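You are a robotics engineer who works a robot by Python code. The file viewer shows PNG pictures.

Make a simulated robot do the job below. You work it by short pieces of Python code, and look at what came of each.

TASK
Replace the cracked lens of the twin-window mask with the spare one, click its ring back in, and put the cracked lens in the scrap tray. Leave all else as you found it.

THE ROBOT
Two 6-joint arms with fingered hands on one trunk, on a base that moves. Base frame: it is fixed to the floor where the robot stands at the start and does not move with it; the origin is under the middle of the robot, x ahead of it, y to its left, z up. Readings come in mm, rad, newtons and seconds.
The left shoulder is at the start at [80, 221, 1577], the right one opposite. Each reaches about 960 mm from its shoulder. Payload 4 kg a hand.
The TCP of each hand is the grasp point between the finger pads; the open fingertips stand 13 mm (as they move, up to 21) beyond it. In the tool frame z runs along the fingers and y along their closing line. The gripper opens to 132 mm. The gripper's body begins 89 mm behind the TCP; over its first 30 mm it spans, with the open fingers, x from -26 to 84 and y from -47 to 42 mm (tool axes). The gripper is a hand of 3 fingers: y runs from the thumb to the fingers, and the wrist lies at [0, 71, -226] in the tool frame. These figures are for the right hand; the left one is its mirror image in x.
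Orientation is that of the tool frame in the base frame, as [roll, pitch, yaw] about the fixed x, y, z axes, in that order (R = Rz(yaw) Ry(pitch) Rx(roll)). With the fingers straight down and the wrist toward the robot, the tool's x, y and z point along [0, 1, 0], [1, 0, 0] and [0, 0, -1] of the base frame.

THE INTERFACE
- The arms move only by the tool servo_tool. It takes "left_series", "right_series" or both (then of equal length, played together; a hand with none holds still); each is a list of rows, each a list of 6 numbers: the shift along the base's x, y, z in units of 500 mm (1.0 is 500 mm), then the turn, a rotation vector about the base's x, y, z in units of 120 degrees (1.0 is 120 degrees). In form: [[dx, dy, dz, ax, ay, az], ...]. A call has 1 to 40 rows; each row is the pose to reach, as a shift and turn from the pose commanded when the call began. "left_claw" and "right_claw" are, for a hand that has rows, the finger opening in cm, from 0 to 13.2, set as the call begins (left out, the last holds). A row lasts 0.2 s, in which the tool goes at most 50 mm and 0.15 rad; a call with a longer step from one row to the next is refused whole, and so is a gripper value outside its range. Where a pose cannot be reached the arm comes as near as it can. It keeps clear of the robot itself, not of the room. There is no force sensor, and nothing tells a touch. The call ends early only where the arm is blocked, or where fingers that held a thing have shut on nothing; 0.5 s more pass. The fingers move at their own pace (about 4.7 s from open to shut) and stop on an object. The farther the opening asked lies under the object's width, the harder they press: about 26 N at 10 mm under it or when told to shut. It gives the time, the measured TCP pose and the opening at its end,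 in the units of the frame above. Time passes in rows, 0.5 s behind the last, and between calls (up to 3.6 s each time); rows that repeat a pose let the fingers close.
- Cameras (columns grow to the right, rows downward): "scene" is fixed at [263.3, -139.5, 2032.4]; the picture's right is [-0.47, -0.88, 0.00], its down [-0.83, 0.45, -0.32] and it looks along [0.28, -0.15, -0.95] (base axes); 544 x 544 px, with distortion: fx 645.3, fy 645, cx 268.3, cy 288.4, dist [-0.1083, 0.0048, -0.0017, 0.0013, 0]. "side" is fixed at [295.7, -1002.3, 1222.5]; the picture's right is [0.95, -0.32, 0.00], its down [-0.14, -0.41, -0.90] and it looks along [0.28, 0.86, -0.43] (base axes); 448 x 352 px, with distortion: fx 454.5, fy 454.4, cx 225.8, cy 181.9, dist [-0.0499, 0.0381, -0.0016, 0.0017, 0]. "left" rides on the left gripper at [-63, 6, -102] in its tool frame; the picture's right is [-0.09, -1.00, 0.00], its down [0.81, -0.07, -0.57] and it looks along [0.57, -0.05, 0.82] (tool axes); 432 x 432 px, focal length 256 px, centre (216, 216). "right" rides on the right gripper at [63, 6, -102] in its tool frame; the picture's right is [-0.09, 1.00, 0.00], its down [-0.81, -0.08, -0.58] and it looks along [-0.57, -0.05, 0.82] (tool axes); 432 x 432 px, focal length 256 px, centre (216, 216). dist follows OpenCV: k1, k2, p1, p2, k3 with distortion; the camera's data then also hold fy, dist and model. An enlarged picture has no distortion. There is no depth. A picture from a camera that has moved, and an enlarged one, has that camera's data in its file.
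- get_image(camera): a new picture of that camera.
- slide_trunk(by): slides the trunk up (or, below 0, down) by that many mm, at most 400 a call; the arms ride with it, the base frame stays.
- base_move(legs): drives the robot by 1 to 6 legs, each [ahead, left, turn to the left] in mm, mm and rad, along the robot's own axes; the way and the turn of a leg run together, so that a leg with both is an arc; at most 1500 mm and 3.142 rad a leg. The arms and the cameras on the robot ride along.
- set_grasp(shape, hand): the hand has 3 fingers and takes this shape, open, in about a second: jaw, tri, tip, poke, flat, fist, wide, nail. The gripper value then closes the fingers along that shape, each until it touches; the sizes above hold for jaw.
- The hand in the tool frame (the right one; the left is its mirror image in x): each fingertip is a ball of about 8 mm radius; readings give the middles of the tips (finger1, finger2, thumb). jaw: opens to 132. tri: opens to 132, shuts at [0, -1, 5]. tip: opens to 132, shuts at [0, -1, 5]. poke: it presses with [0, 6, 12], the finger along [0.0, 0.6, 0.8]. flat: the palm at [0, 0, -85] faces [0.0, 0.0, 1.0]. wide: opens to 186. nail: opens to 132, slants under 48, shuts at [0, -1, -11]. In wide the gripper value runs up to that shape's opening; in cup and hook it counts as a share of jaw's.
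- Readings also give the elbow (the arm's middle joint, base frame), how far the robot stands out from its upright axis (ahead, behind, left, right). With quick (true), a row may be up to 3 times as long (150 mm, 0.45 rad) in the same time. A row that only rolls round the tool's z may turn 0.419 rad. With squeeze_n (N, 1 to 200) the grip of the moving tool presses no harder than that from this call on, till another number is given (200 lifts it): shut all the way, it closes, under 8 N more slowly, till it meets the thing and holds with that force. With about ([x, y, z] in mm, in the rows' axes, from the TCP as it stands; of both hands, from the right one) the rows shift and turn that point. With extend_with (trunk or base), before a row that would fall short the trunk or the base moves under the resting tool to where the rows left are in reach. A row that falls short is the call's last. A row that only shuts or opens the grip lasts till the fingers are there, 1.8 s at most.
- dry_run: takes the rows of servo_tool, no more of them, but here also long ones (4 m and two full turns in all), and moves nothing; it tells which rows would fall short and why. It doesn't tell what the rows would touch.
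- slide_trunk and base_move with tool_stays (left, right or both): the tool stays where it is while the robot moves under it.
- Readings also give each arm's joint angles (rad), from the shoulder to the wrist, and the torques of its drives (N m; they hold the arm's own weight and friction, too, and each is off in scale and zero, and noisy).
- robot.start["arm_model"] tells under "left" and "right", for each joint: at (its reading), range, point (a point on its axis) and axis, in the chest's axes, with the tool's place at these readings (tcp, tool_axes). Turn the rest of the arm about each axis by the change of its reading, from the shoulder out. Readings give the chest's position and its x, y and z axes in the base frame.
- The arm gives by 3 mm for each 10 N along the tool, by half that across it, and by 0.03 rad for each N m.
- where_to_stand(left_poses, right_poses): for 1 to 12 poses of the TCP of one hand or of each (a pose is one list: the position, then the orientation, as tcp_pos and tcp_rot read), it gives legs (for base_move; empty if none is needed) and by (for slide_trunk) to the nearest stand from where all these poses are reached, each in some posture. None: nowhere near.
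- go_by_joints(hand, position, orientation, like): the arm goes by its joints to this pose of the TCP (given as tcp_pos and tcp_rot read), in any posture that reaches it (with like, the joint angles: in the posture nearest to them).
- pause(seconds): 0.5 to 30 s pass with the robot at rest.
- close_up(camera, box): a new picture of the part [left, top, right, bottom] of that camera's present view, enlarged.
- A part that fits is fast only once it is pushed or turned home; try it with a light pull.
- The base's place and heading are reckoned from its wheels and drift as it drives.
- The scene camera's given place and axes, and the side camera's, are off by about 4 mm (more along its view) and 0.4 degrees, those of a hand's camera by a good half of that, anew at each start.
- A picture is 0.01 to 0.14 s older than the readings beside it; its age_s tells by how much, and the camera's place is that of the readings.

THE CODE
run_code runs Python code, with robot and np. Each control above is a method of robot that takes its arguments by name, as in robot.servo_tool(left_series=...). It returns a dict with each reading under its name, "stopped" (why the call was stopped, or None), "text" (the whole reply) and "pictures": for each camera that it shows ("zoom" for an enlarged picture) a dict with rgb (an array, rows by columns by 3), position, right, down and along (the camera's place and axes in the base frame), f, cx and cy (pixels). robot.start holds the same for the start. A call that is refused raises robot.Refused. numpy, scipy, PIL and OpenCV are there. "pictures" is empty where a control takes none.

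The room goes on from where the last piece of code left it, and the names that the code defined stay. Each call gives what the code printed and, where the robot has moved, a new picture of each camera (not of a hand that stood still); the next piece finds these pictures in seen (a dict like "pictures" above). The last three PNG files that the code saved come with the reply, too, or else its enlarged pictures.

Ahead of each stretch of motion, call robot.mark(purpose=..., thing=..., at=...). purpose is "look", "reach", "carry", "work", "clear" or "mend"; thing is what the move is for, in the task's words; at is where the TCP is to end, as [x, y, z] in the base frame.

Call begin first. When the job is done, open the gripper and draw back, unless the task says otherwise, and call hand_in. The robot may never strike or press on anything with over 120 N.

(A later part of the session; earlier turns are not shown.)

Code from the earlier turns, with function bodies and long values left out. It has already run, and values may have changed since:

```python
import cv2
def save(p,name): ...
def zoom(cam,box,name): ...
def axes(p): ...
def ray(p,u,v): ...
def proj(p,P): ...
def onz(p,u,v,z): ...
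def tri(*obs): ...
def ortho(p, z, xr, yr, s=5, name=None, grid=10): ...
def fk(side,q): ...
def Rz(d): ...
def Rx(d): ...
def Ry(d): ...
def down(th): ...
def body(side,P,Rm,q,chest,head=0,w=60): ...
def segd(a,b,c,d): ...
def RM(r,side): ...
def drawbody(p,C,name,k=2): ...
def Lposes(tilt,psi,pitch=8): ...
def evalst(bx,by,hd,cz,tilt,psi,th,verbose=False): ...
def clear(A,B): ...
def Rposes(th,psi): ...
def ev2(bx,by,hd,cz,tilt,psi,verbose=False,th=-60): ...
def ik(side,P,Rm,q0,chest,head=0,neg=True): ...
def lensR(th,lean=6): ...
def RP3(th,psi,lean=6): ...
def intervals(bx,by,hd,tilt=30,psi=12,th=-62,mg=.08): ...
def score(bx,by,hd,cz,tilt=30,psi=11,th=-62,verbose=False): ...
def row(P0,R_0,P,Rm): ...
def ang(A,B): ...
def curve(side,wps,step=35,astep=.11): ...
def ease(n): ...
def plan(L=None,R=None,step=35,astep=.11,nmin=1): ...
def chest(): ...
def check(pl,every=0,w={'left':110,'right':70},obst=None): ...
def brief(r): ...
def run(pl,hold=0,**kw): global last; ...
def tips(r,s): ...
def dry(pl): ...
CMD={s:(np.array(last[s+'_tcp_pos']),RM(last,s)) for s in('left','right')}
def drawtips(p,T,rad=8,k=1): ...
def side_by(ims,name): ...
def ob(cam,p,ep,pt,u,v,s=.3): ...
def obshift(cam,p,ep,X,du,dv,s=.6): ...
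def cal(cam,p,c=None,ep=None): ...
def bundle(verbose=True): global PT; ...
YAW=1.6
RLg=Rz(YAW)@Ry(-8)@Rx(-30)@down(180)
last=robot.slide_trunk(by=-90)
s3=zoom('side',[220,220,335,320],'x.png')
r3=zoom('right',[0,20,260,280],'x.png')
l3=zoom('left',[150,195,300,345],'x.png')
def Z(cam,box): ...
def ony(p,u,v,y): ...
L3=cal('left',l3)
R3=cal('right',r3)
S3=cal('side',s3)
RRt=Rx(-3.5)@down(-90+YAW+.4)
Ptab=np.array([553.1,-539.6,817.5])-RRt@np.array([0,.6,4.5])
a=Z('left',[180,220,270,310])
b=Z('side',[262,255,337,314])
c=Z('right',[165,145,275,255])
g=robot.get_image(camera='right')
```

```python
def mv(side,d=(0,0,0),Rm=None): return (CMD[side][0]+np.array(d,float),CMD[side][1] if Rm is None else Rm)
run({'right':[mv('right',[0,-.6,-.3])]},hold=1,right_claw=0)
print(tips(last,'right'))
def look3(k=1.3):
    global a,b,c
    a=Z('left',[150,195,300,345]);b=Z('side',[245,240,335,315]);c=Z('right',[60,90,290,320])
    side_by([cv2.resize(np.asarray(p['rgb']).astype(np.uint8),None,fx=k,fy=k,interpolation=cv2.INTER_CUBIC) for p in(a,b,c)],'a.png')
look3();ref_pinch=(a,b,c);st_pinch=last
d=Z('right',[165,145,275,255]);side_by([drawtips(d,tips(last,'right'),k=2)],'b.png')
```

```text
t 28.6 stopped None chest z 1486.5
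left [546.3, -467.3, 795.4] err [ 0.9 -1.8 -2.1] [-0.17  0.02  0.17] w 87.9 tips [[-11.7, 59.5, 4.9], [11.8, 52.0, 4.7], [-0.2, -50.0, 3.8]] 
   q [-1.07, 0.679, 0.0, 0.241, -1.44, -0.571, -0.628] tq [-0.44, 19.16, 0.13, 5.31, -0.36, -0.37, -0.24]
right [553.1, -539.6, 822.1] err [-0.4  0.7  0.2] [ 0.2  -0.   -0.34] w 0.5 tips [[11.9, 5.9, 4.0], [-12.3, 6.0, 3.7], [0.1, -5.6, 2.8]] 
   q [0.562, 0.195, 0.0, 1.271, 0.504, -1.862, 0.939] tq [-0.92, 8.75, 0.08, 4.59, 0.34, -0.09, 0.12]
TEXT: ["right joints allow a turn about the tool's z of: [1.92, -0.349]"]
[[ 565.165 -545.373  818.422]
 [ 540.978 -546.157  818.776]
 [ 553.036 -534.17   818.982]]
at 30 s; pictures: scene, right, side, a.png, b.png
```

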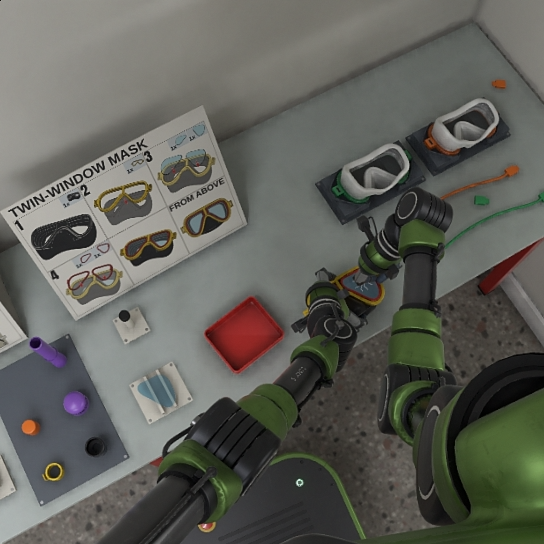

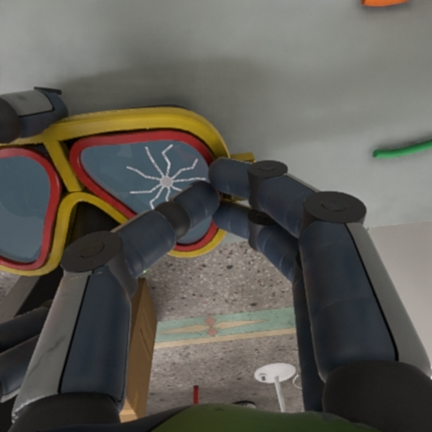

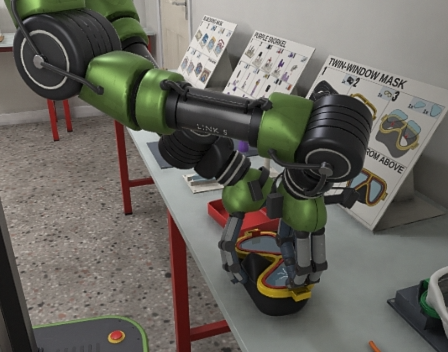

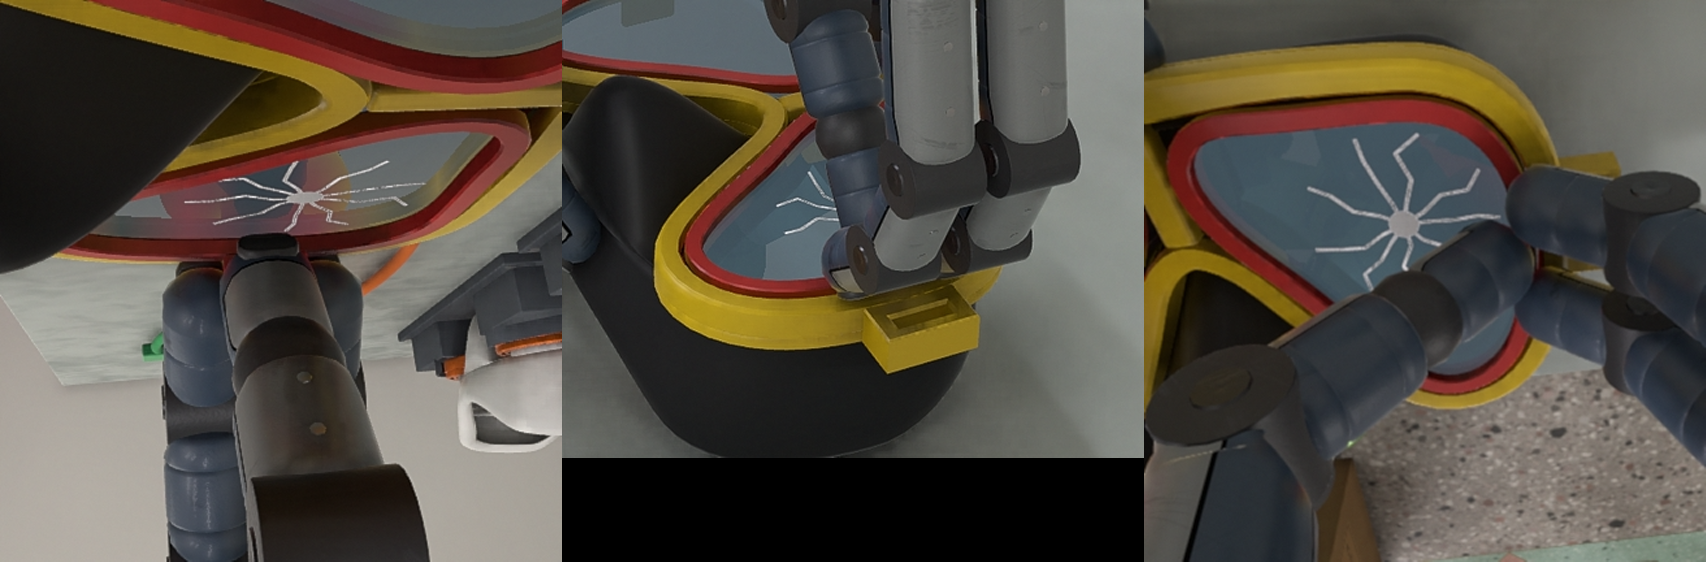

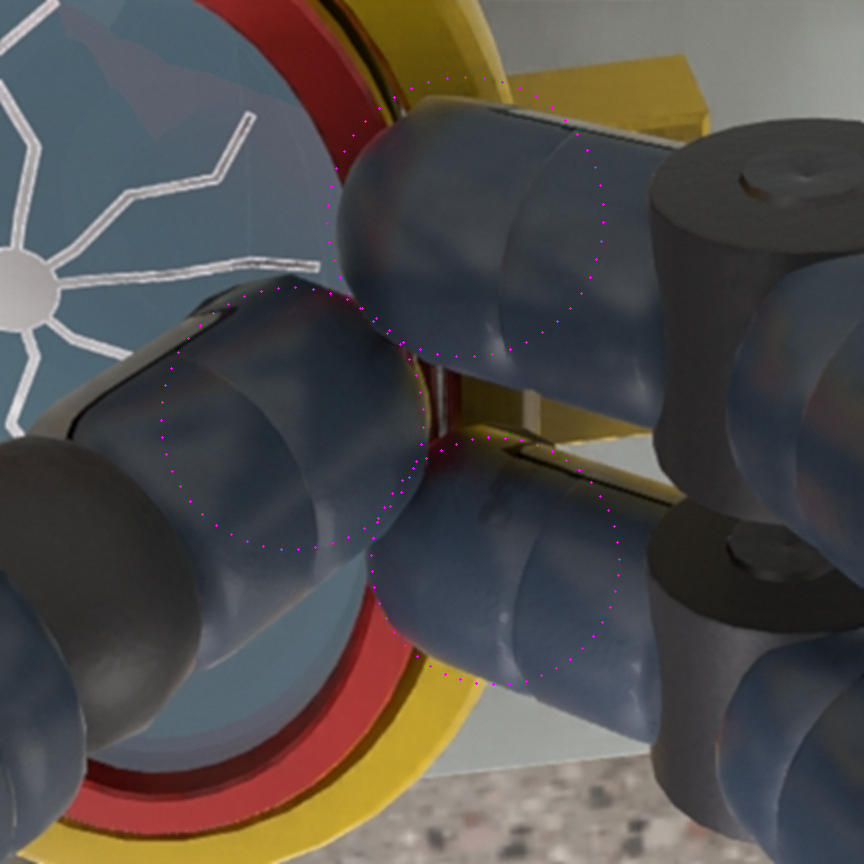

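```python
robot.mark(purpose='work',thing="ring of the cracked lens",at=(CMD['right'][0]+[0,0,7]).round(1).tolist())
n=7
run({'right':[mv('right',[0,0,7*(i+1)/n]) for i in range(n)],'left':[mv('left',[0,0,-3*min(1,(i+1)/4)]) for i in range(n)]})
look3()
```

```text
t 31.3 stopped None chest z 1486.7
left [544.8, -468.1, 797.0] err [-0.6 -2.6  2.5] [-0.45  0.14  0.28] w 87.5 tips [[-12.6, 58.2, 5.9], [11.8, 52.0, 4.7], [-0.2, -50.0, 3.8]] 
   q [-1.07, 0.686, 0.0, 0.225, -1.461, -0.564, -0.6] tq [-0.86, 12.73, 0.32, 2.25, -0.29, -0.09, -0.78]
right [552.8, -539.7, 826.3] err [-0.7  0.6 -2.6] [ 0.2  -0.   -0.34] w 0.3 tips [[11.9, 5.9, 4.0], [-12.3, 6.0, 3.7], [0.1, -5.6, 2.8]] 
   q [0.562, 0.192, 0.0, 1.288, 0.506, -1.874, 0.948] tq [-0.65, 11.1, 0.26, 6.01, 0.46, 0.16, 0.08]
TEXT: ["left joints allow a turn about the tool's z of: [0.524, 0.0]", "right joints allow a turn about the tool's z of: [1.92, -0.349]"]
at 32 s; pictures: scene, right, side, a.png
```

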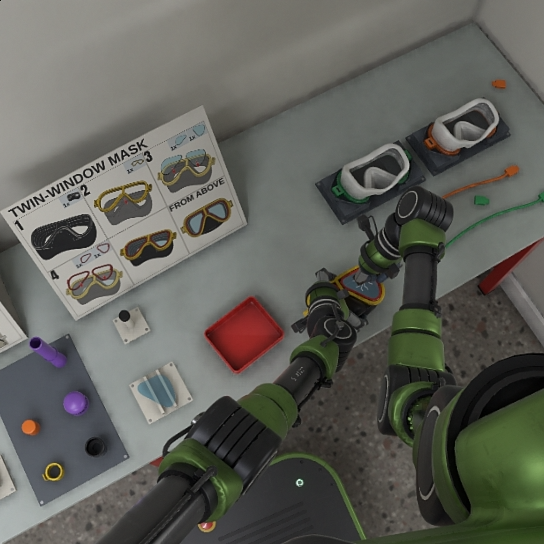

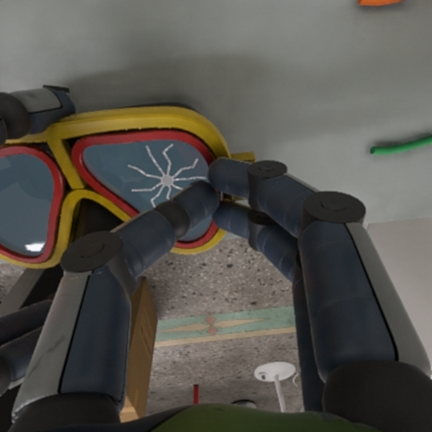

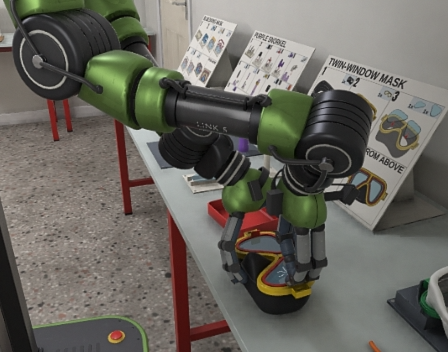

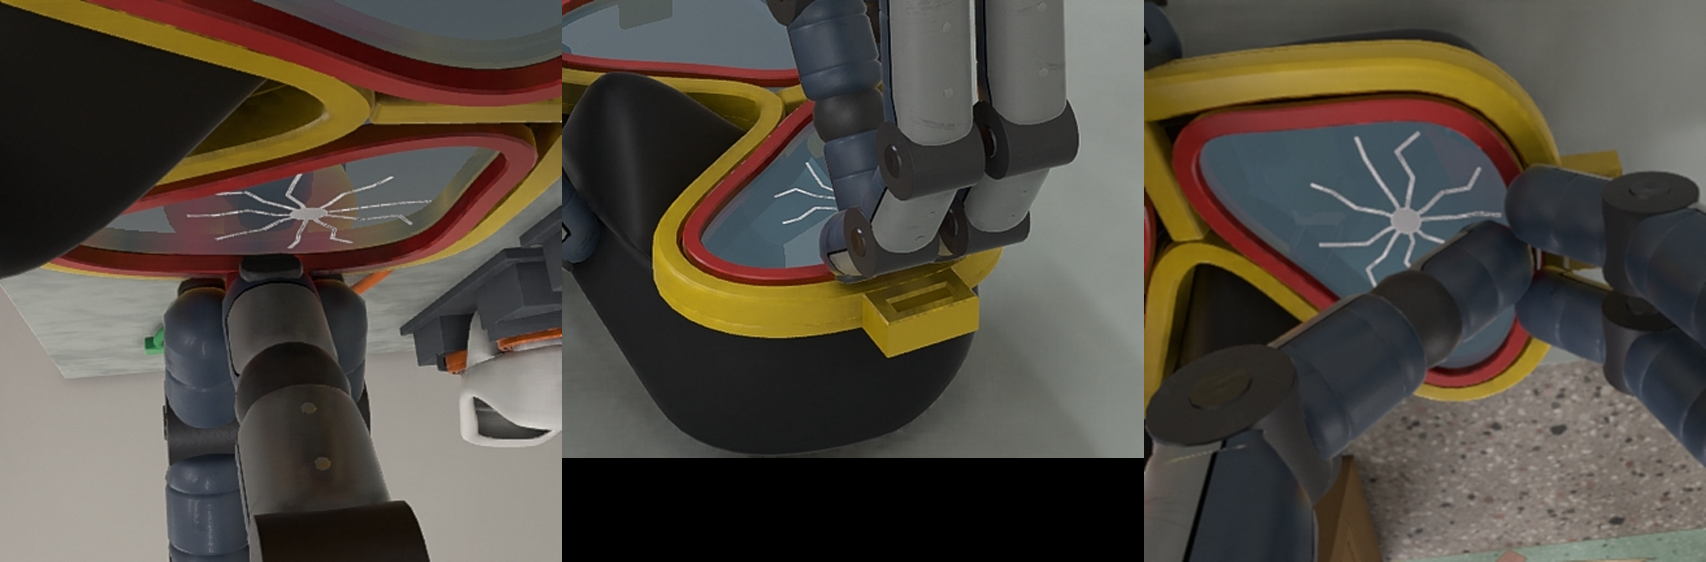

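```python
n=6
pl={'right':[mv('right',[0,0,2*(i+1)/n]) for i in range(n)],'left':[mv('left',[0,.5*(i+1)/n,-5*(i+1)/n]) for i in range(n)]}
t=dry(pl);print(t)
if 'fall short' not in t: run(pl)
look3()
```

```text
left hand would fall short: row 1, 2, 3, 4, 5, 6 (row 1: the arm is stretched; short by 3.0 mm and 0.0 rad; the last pose is in reach with the trunk moved by -100.0 mm; with extend_with the robot looks for a place from which the rows are in reach)
left fingertips at the last pose, as now bent (base frame): [[489.0, -460.0, 770.0], [494.0, -481.0, 783.0], [596.0, -467.0, 792.0]]
right fingertips at the last pose, as now bent (base frame): [[565.0, -546.0, 827.0], [541.0, -546.0, 827.0], [553.0, -534.0, 827.0]]
at 34 s; pictures: scene, side, a.png
```

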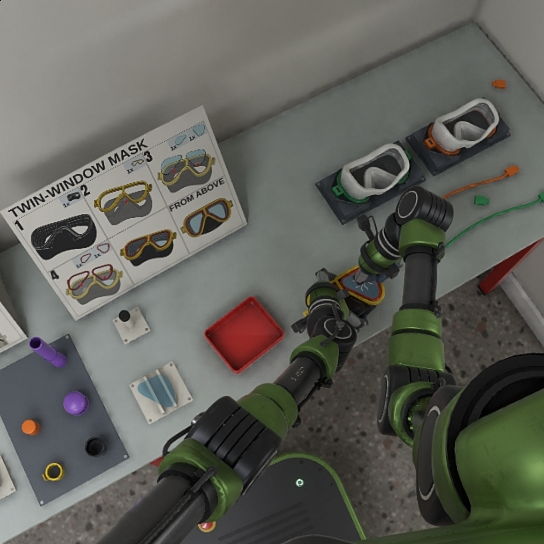

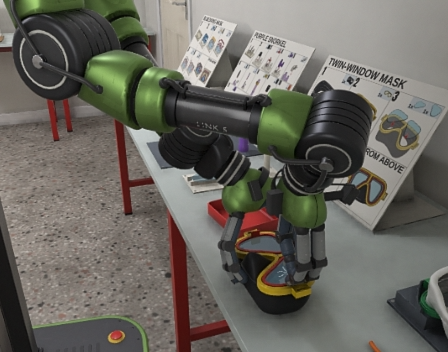

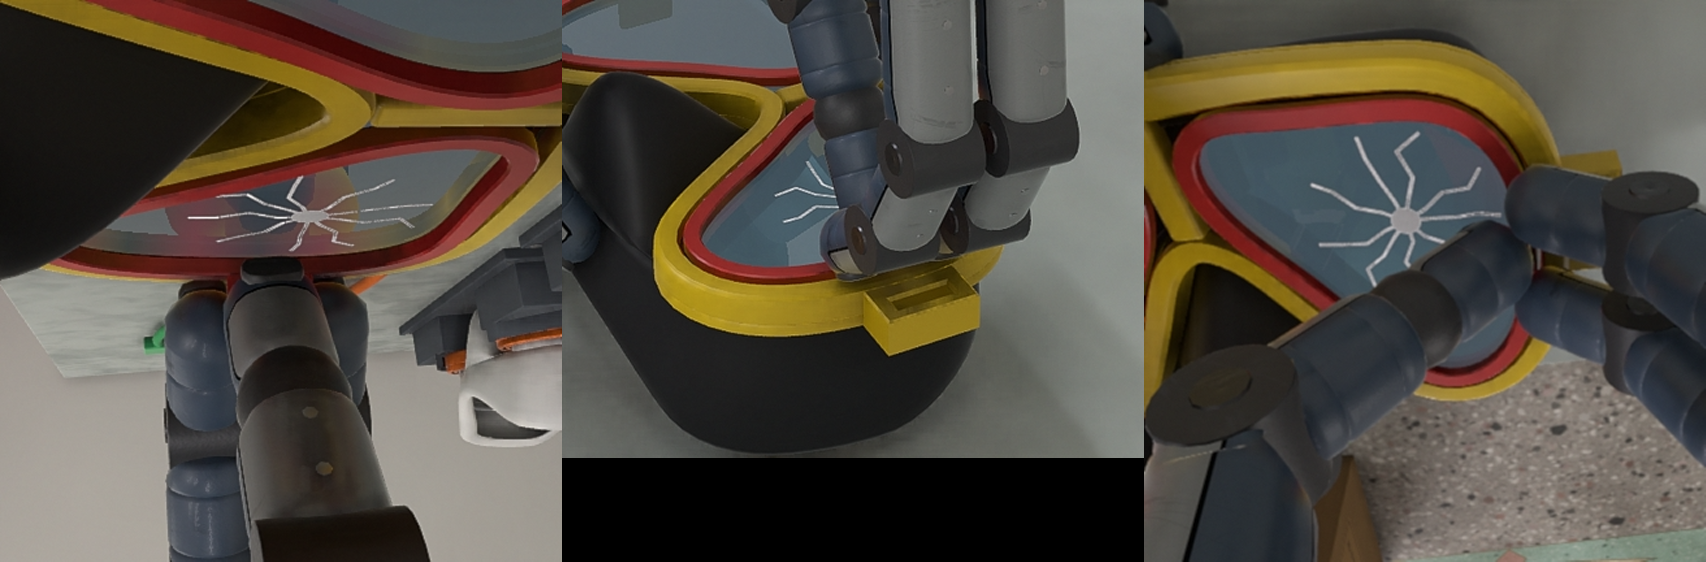

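```python
last=robot.slide_trunk(by=-18,tool_stays='both');brief(last);print(last['text'][:300])
look3()
```

```text
t 36.6 stopped None chest z 1486.7
left [544.7, -468.1, 796.7] err [-0.7 -2.6  2.2] [-0.45  0.14  0.28] w 86.8 tips [[-12.6, 58.2, 5.9], [11.6, 51.0, 5.0], [-0.2, -50.0, 3.8]] 
   q [-1.07, 0.686, 0.0, 0.225, -1.459, -0.564, -0.599] tq [-0.79, 13.23, 0.34, 1.86, -0.33, -0.2, -0.91]
right [553.7, -538.5, 826.0] err [ 0.2  1.8 -2.9] [ 0.2  -0.   -0.34] w 0.1 tips [[11.9, 5.9, 4.0], [-12.3, 4.4, 3.8], [-0.6, -7.0, 3.1]] 
   q [0.56, 0.192, 0.0, 1.29, 0.506, -1.878, 0.949] tq [-0.68, 11.08, 0.09, 6.17, 0.4, 0.4, -0.08]
clock: 36.6
left_tcp_pos: [544.7, -468.1, 796.7]
left_tcp_rot: [-2.983, -0.526, -1.617]
left_gripper_width: 86.8
left_shape: jaw
left_fingertips: [[-12.6, 58.2, 5.9], [11.6, 51.0, 5.0], [-0.2, -50.0, 3.8]]
left_joint angles: [-1.07, 0.686, 0.0, 0.225, -1.459, -0.564, -0.599]
left_joint torques: [-0.
at 37 s; pictures: scene, side, a.png
```

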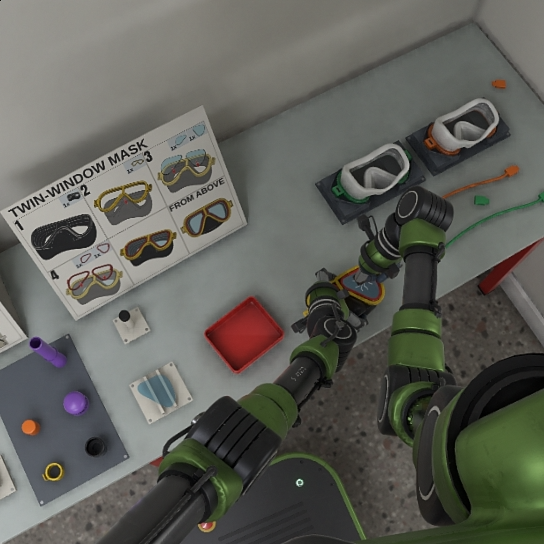

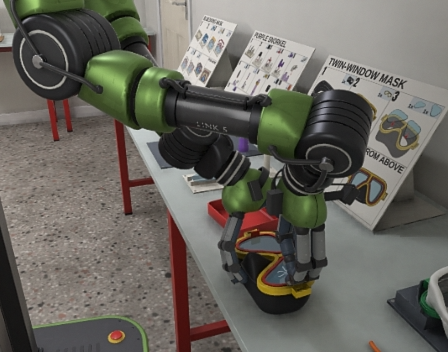

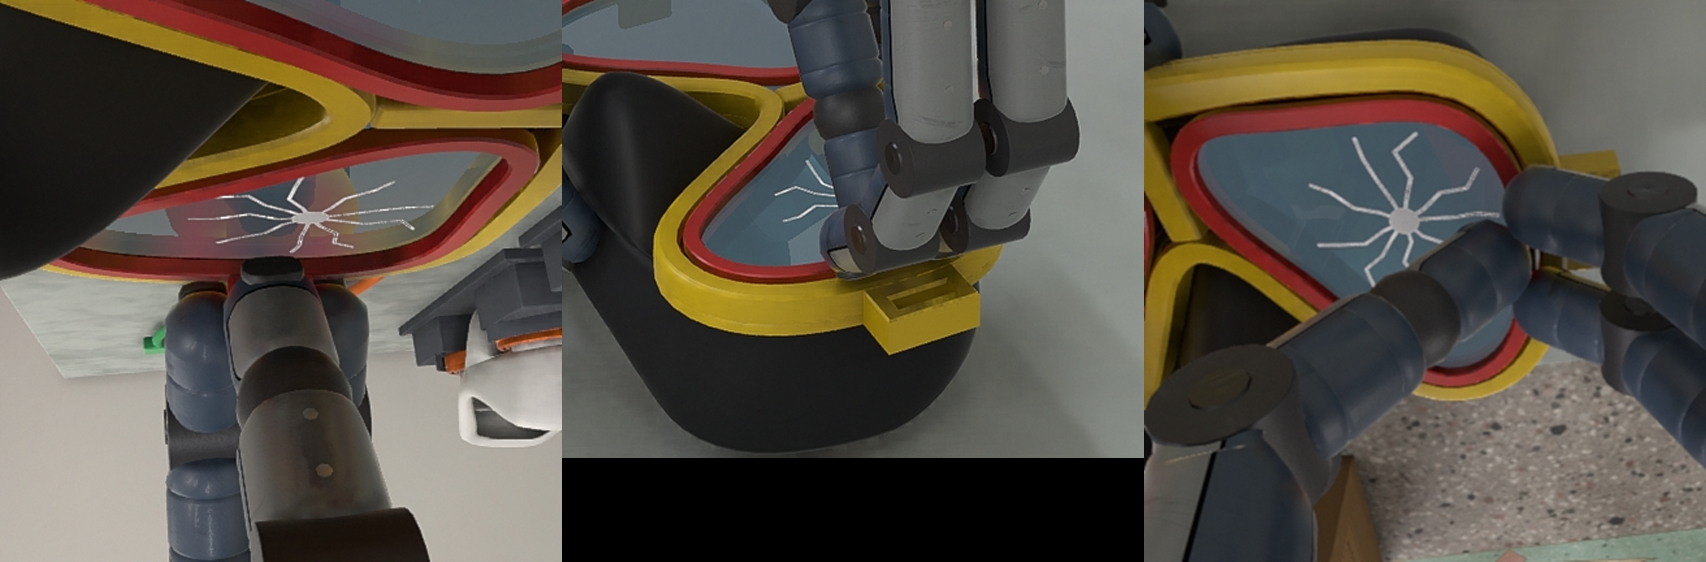

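```python
print(last['text'])
```

```text
clock: 36.6
left_tcp_pos: [544.7, -468.1, 796.7]
left_tcp_rot: [-2.983, -0.526, -1.617]
left_gripper_width: 86.8
left_shape: jaw
left_fingertips: [[-12.6, 58.2, 5.9], [11.6, 51.0, 5.0], [-0.2, -50.0, 3.8]]
left_joint angles: [-1.07, 0.686, 0.0, 0.225, -1.459, -0.564, -0.599]
left_joint torques: [-0.79, 13.23, 0.34, 1.86, -0.33, -0.2, -0.91]
left_elbow: [346.6, -128.0, 1223.6]
left hand out of reach, approached as far as the arm can: row 1
right_tcp_pos: [553.7, -538.5, 826.0]
right_tcp_rot: [3.084, 0.002, 0.029]
right_gripper_width: 0.1
right_shape: jaw
right_fingertips: [[11.9, 5.9, 4.0], [-12.3, 4.4, 3.8], [-0.6, -7.0, 3.1]]
right_joint angles: [0.56, 0.192, 0.0, 1.29, 0.506, -1.878, 0.949]
right_joint torques: [-0.68, 11.08, 0.09, 6.17, 0.4, 0.4, -0.08]
right_elbow: [286.8, -387.5, 1124.8]
trunk travel left (down, up): [-739.0, 101.0]
robot x, y, heading: [139.0, -94.5, -0.093]
stands out: [542.0, 290.0, 319.0, 525.0]
chest position: [140.9, -98.8, 1486.7]
chest axes: [[0.9958, -0.091, -0.0019], [0.0911, 0.9958, 0.0018], [0.0017, -0.002, 1.0]]
at 37 s; pictures: none, as the robot has not moved
```

```python
def extra(r): print([l for l in r['text'].split('\n') if not any(l.startswith(k) for k in('clock','left_','right_','trunk travel','robot x','stands out','chest'))])
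last=robot.slide_trunk(by=-6,tool_stays='right');CMD['left']=mv('left',[0,0,last['chest position'][2]-1486.7]);brief(last);extra(last)
look3()
```

```text
t 39.9 stopped None chest z 1480.9
left [545.3, -468.6, 791.9] err [-0.1 -3.1  3.2] [-0.5   0.29  0.31] w 83.0 tips [[-11.5, 56.2, 4.9], [11.6, 51.0, 5.0], [0.3, -46.7, 4.0]] 
   q [-1.07, 0.688, 0.0, 0.223, -1.456, -0.565, -0.602] tq [-1.53, 12.8, 0.14, 0.53, -0.17, 0.07, -1.0]
right [553.2, -538.6, 825.9] err [-0.3  1.7 -3. ] [ 0.19  0.11 -0.39] w 0.1 tips [[12.0, 5.8, 3.3], [-12.3, 4.4, 3.8], [-0.6, -7.0, 3.1]] 
   q [0.562, 0.19, 0.0, 1.309, 0.508, -1.894, 0.956] tq [-1.16, 11.82, 0.25, 6.21, 0.72, 0.39, -0.08]
[]
at 40 s; pictures: scene, left, side, a.png
```

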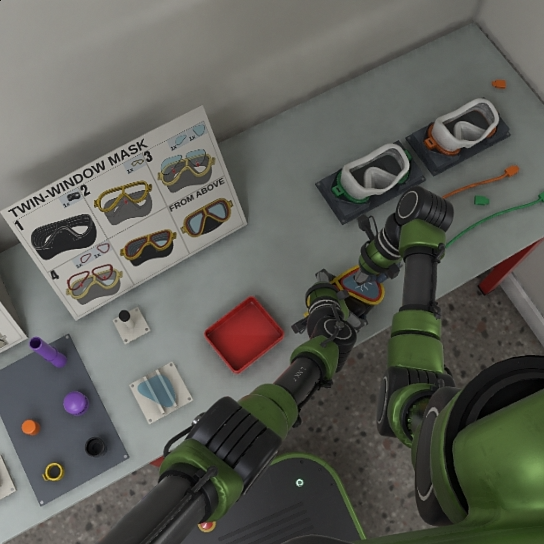

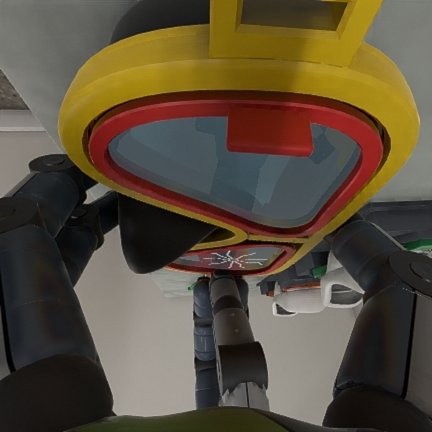

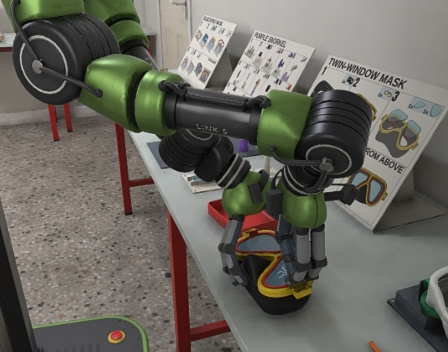

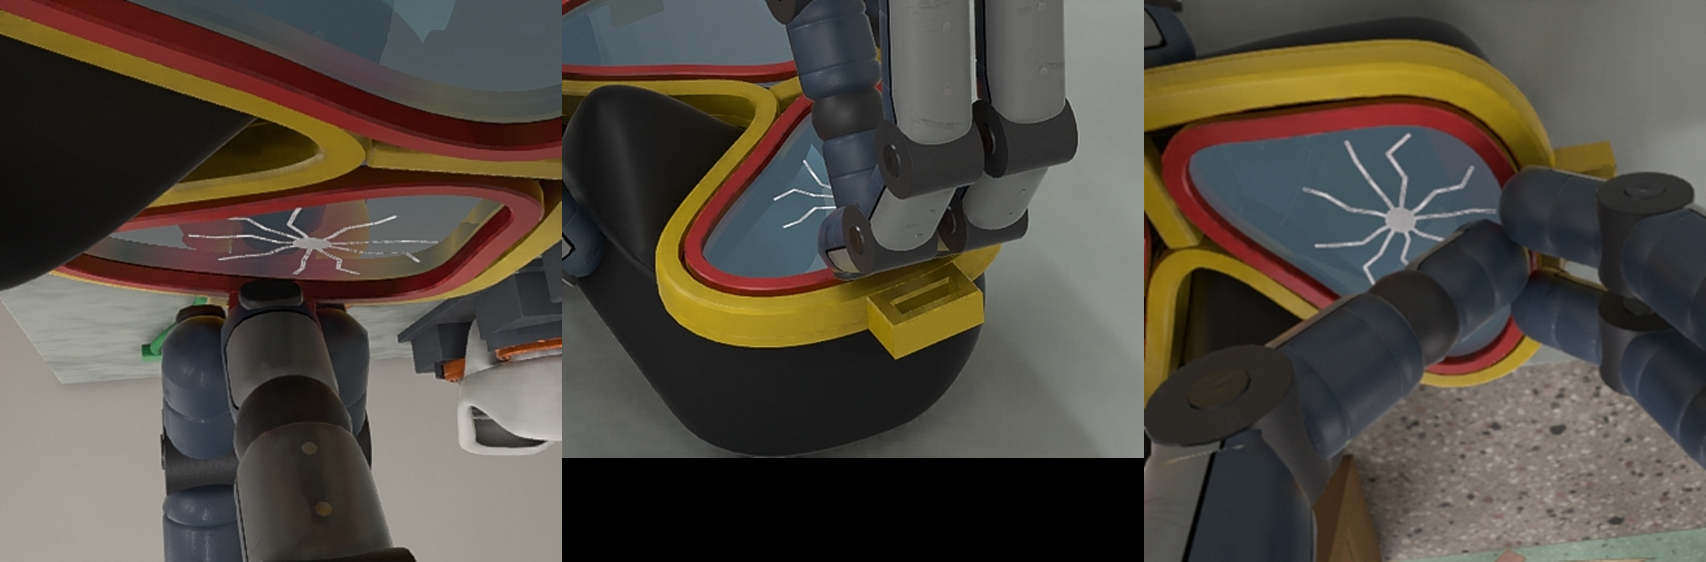

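```python
PLg=np.array([545.6,-467,805.5])
robot.mark(purpose='mend',thing='twin-window mask',at=PLg.tolist())
n=7
pl={'right':[mv('right',[0,0,-7.5*min(1,(i+1)/4)]) for i in range(n)],'left':[(CMD['left'][0]+(PLg-CMD['left'][0])*f,RLg) for f in(.25,.4,.5,.6,.75,.9,1)]}
t=dry(pl);print(t)
if 'fall short' not in t:
    run(pl,left_claw=10.4)
    last=robot.slide_trunk(by=-12,tool_stays='both');brief(last);extra(last)
print(tips(last,'left'))
look3();d=Z('right',[0,20,260,280]);side_by([drawtips(d,tips(last,'left'),k=2)],'b.png')
```

```text
every row is in reach
left fingertips at the last pose, as now bent (base frame): [[489.0, -461.0, 788.0], [493.0, -481.0, 801.0], [591.0, -468.0, 809.0]]
right fingertips at the last pose, as now bent (base frame): [[566.0, -545.0, 817.0], [542.0, -545.0, 817.0], [553.0, -533.0, 818.0]]
t 41.8 stopped None chest z 1480.2
left [543.3, -467.8, 805.1] err [-2.3 -0.8 -0.4] [-0.05  0.07 -0.26] w 103.3 tips [[-12.1, 60.1, 5.0], [12.7, 60.9, 4.8], [0.8, -60.7, 4.0]] 
   q [-1.072, 0.539, 0.0, 0.565, -1.175, -0.613, -0.949] tq [0.04, 18.19, 0.3, 6.77, -0.34, -0.01, -0.18]
right [553.7, -538.5, 821.3] err [ 0.2  1.8 -0.1] [ 0.2  -0.   -0.34] w 0.1 tips [[12.1, 6.0, 4.1], [-12.3, 4.4, 3.8], [-0.6, -7.0, 3.1]] 
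   q [0.562, 0.195, 0.0, 1.288, 0.506, -1.878, 0.948] tq [-1.51, 8.17, -0.04, 4.29, 0.43, -0.43, 0.13]
TEXT: ["left joints allow a turn about the tool's z of: [0.698, -0.524]", "right joints allow a turn about the tool's z of: [1.92, -0.349]"]
t 42.6 stopped None chest z 1469.9
left [543.2, -467.5, 805.5] err [-2.4 -0.5  0. ] [-0.05  0.07 -0.26] w 103.3 tips [[-12.1, 60.1, 5.0], [12.7, 60.9, 4.8], [0.8, -60.7, 4.0]] 
   q [-1.072, 0.499, 0.0, 0.67, -1.093, -0.642, -1.052] tq [-0.37, 17.88, 0.68, 7.0, -0.45, 0.1, -0.05]
right [553.7, -538.3, 821.5] err [0.2 2.  0.1] [ 0.2  -0.   -0.34] w 0.1 tips [[12.1, 6.0, 4.1], [-12.3, 4.4, 3.8], [-0.6, -7.0, 3.1]] 
   q [0.562, 0.19, 0.0, 1.326, 0.511, -1.906, 0.965] tq [-1.02, 8.43, 0.24, 3.74, 0.41, -0.41, 0.15]
[]
[[ 484.937 -460.896  786.919]
 [ 482.909 -482.315  799.281]
 [ 603.788 -468.774  810.844]]
at 43 s; pictures: scene, right, left, side, a.png, b.png
```

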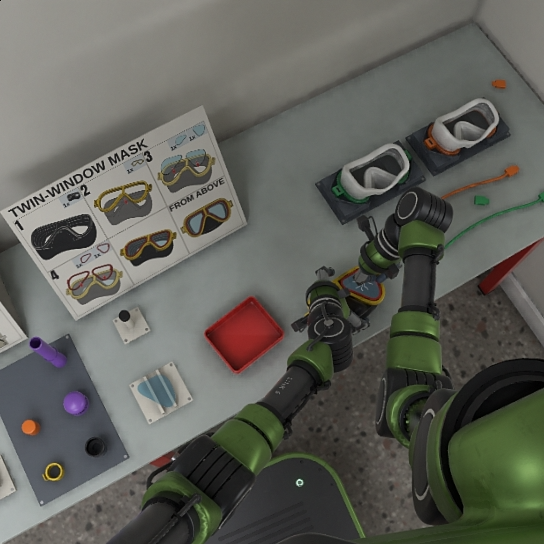

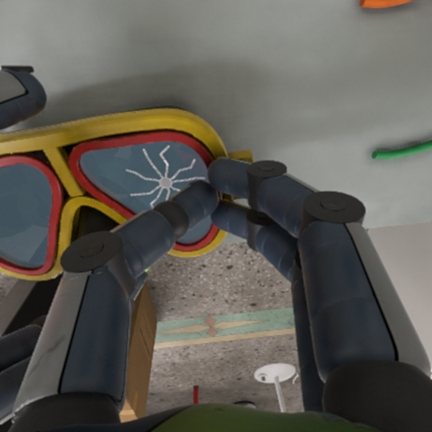

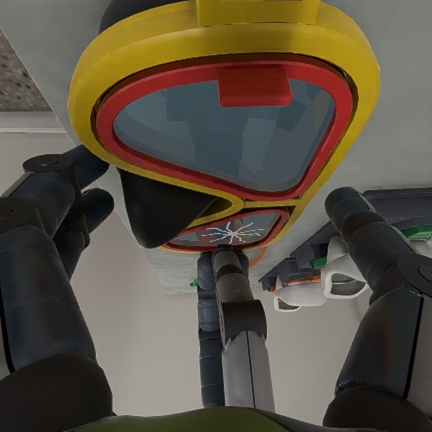

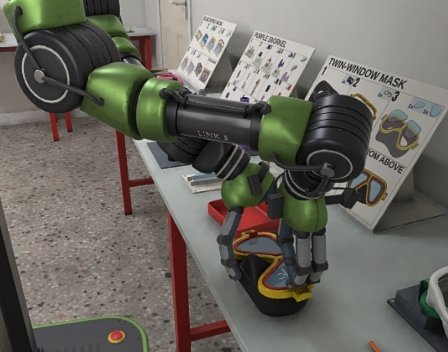

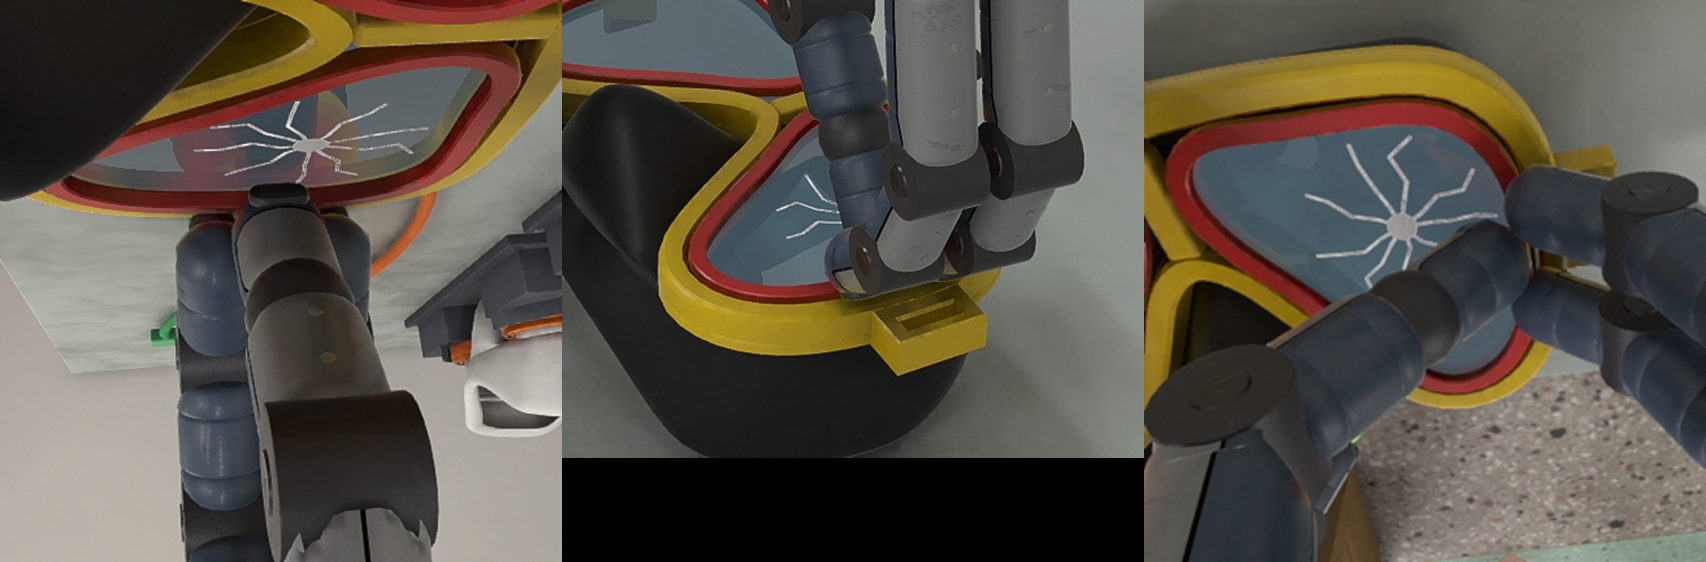

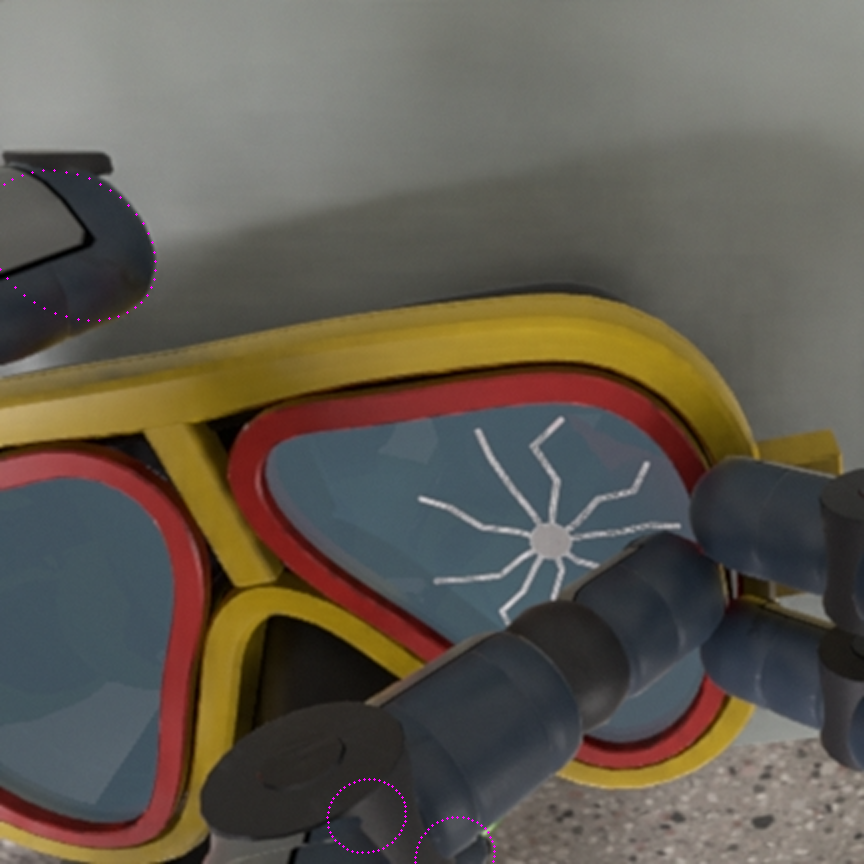

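```python
run({'left':[mv('left',[1.2,-1,-1.8])]},hold=1,left_claw=0)
print(tips(last,'left'))
look3();d=Z('right',[0,20,260,280]);side_by([drawtips(d,tips(last,'left'),k=2)],'b.png')
```

```text
t 43.5 stopped None chest z 1470.1
left [544.5, -469.0, 803.1] err [-2.3 -1.  -0.6] [-0.11  0.12 -0.18] w 85.9 tips [[-11.9, 57.1, 4.9], [11.8, 50.9, 3.3], [-0.3, -49.9, 3.9]] 
   q [-1.07, 0.513, 0.0, 0.639, -1.11, -0.632, -1.028] tq [0.46, 19.18, 0.2, 6.35, -0.6, 0.05, -0.09]
right [553.7, -538.4, 821.3] err [ 0.2  1.9 -0.1] [ 0.2  -0.   -0.34] w 0.1 tips [[12.1, 6.0, 4.1], [-12.3, 4.4, 3.8], [-0.6, -7.0, 3.1]] 
   q [0.562, 0.19, 0.0, 1.325, 0.511, -1.906, 0.965] tq [-0.92, 8.04, 0.21, 3.96, 0.31, -0.51, 0.18]
TEXT: ["left joints allow a turn about the tool's z of: [0.698, -0.698]"]
[[ 489.159 -462.55   785.162]
 [ 493.974 -482.136  799.159]
 [ 594.439 -469.444  806.448]]
at 44 s; pictures: scene, left, side, a.png, b.png
```

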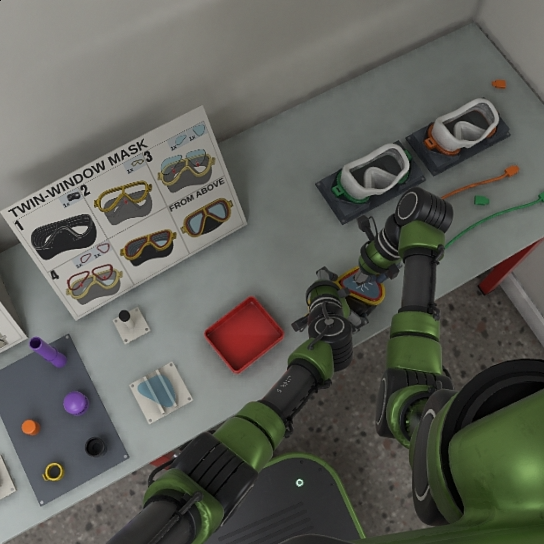

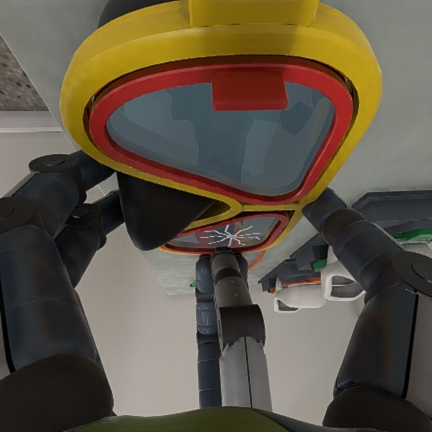

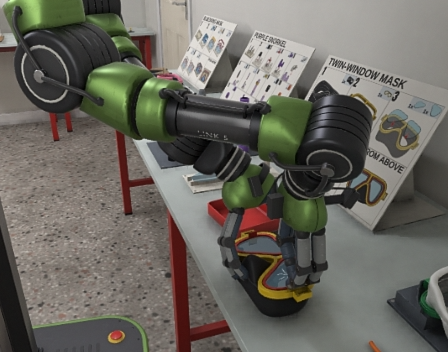

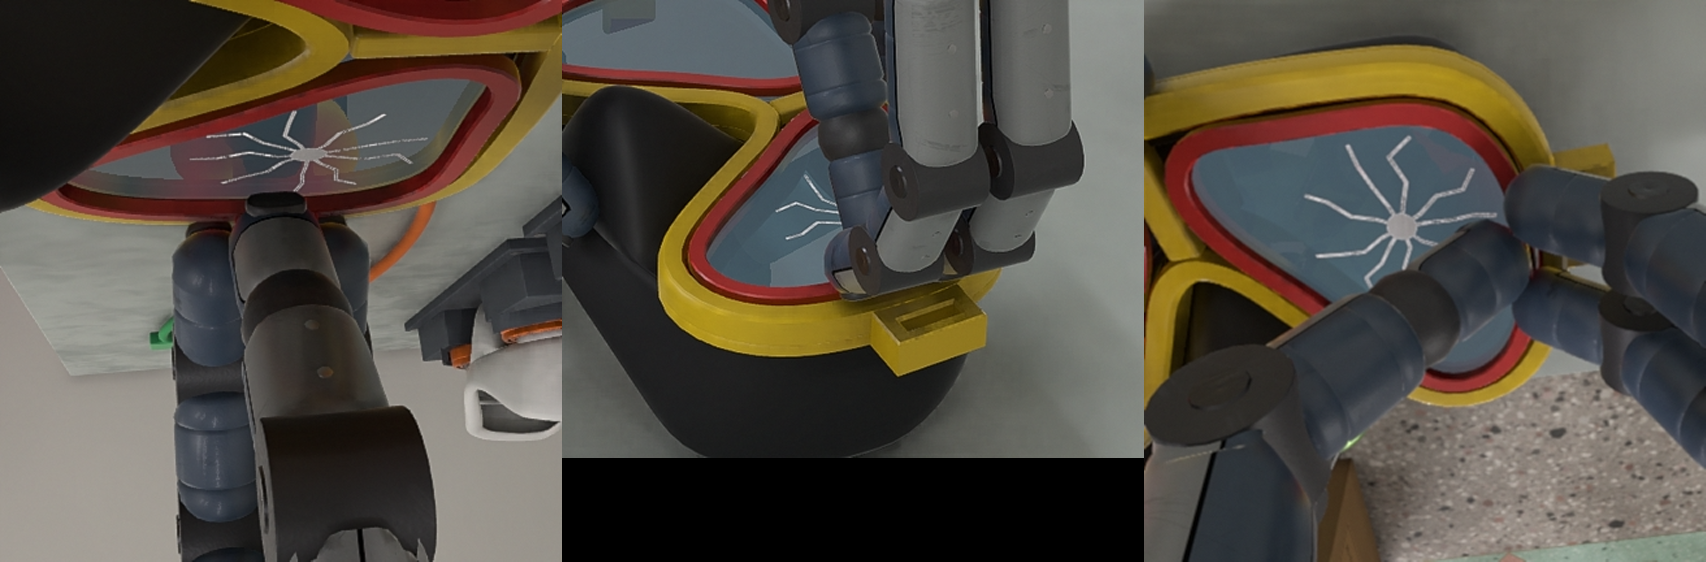

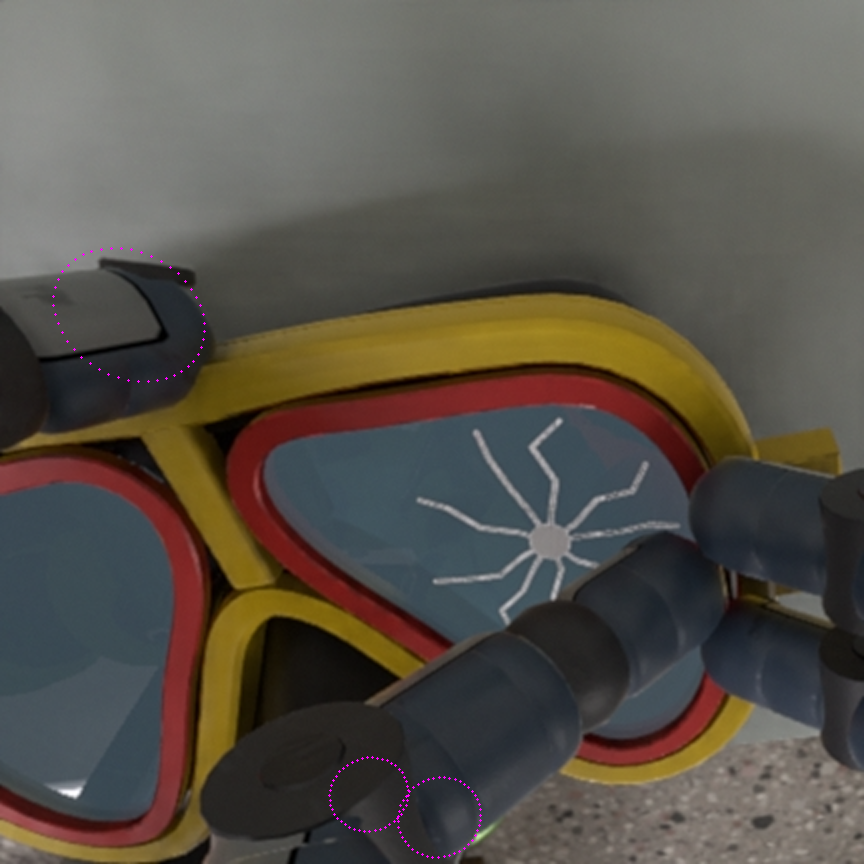

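```python
L0=CMD['left'];R0c=CMD['right']
robot.mark(purpose='work',thing="ring of the cracked lens",at=(CMD['right'][0]+[0,0,6]).round(1).tolist())
n=6
run({'right':[mv('right',[0,0,6*(i+1)/n]) for i in range(n)],'left':[mv('left',[0,0,-6.5*(i+1)/n]) for i in range(n)]})
print(tips(last,'left'))
look3()
```

```text
t 46.3 stopped None chest z 1470.0
left [545.7, -469.9, 802.2] err [-1.1 -1.9  5. ] [-0.34  0.03 -0.12] w 81.2 tips [[-11.8, 56.8, 4.8], [11.3, 49.8, 5.6], [-0.6, -47.5, 3.1]] 
   q [-1.07, 0.532, 0.0, 0.599, -1.145, -0.623, -0.986] tq [0.62, 12.61, 0.31, 2.43, -0.23, -0.16, -0.45]
right [553.2, -540.3, 823.6] err [-0.3  0.  -3.8] [ 0.14  0.05 -0.51] w 0.1 tips [[11.7, 8.2, 4.2], [-11.6, -0.2, 1.4], [-0.5, -3.7, 0.8]] 
   q [0.562, 0.19, 0.0, 1.335, 0.515, -1.916, 0.972] tq [-0.64, 10.5, 0.16, 5.31, 0.54, -0.89, 0.14]
TEXT: ["left joints allow a turn about the tool's z of: [0.698, -0.524]", "right joints allow a turn about the tool's z of: [1.92, -0.175]"]
[[ 490.658 -463.607  784.33 ]
 [ 496.611 -483.795  796.173]
 [ 593.166 -469.683  805.827]]
at 47 s; pictures: scene, right, side, a.png
```

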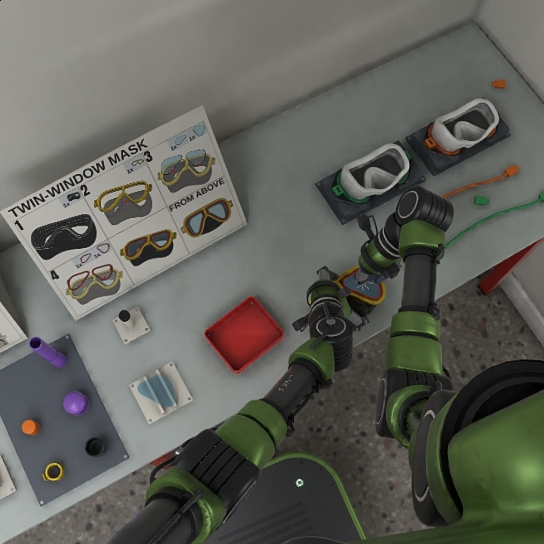

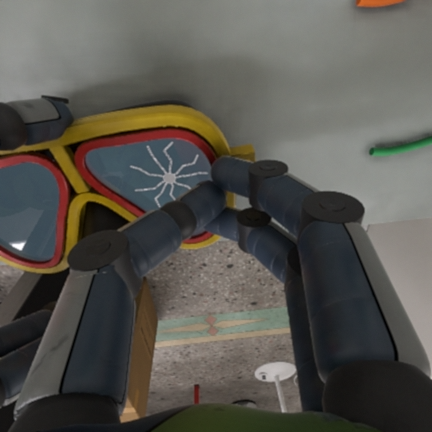

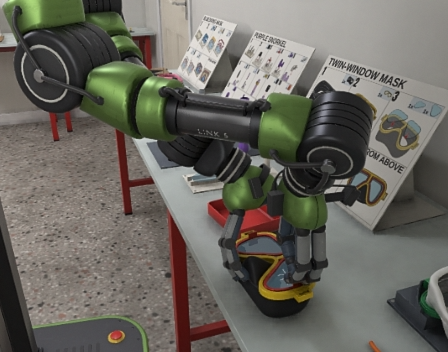

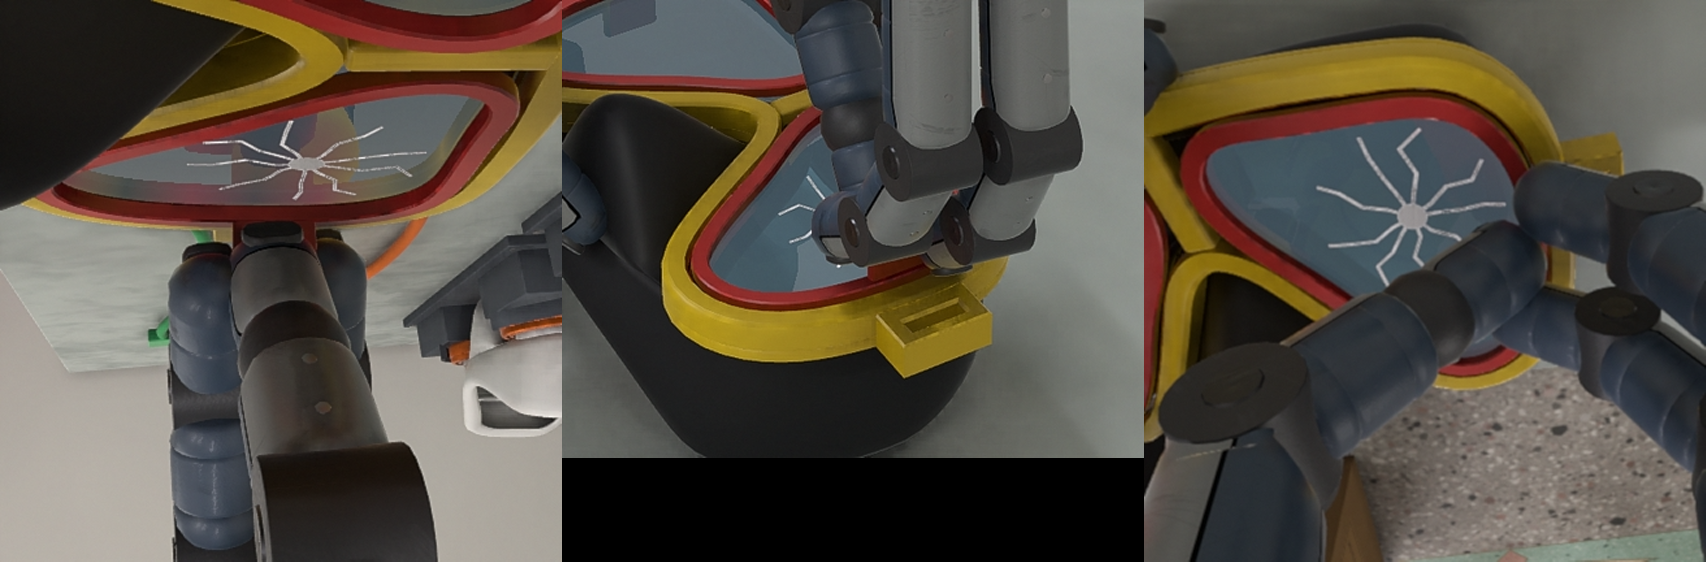

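```python
robot.mark(purpose='clear',thing="tab of the cracked lens's ring",at=[562,-548,850])
run(plan(L=[(L0[0]+[0,0,-1],L0[1])],R=[(CMD['right'][0]+[0,0,10],CMD['right'][1]),([562,-548,850],Rx(-5)@down(-88))],step=8),right_claw=6.0)
print(tips(last,'left'))
a=Z('left',[130,170,330,370]);b=Z('side',[215,215,335,325]);c=Z('right',[0,20,260,280])
side_by([drawtips(p,tips(last,'left'),k=1.3) for p in(a,b,c)],'a.png')
```

```text
t 48.3 stopped None chest z 1470.9
left [545.2, -467.6, 803.8] err [-1.6  0.4  1.1] [-0.11  0.12 -0.06] w 81.9 tips [[-12.3, 56.4, 5.0], [11.3, 49.8, 5.6], [0.3, -48.6, 2.6]] 
   q [-1.07, 0.52, 0.0, 0.627, -1.121, -0.63, -1.016] tq [-0.53, 16.36, 0.51, 6.11, -0.36, -0.27, -0.29]
right [561.5, -547.8, 848.9] err [-0.5  0.2 -1.1] [ 0.04 -0.   -0.45] w 60.4 tips [[11.8, 37.5, 5.3], [-12.3, 37.7, 4.7], [0.3, -38.5, 3.9]] 
   q [0.553, 0.199, 0.0, 1.401, 0.504, -1.962, 1.007] tq [-1.18, 8.37, 0.34, 4.01, 0.32, -0.31, 0.09]
TEXT: ["left joints allow a turn about the tool's z of: [0.698, -0.698]", "right joints allow a turn about the tool's z of: [1.92, 0.0]"]
[[ 490.57  -460.945  785.674]
 [ 496.116 -481.52   797.791]
 [ 593.654 -467.851  808.382]]
at 49 s; pictures: scene, right, side, a.png
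```

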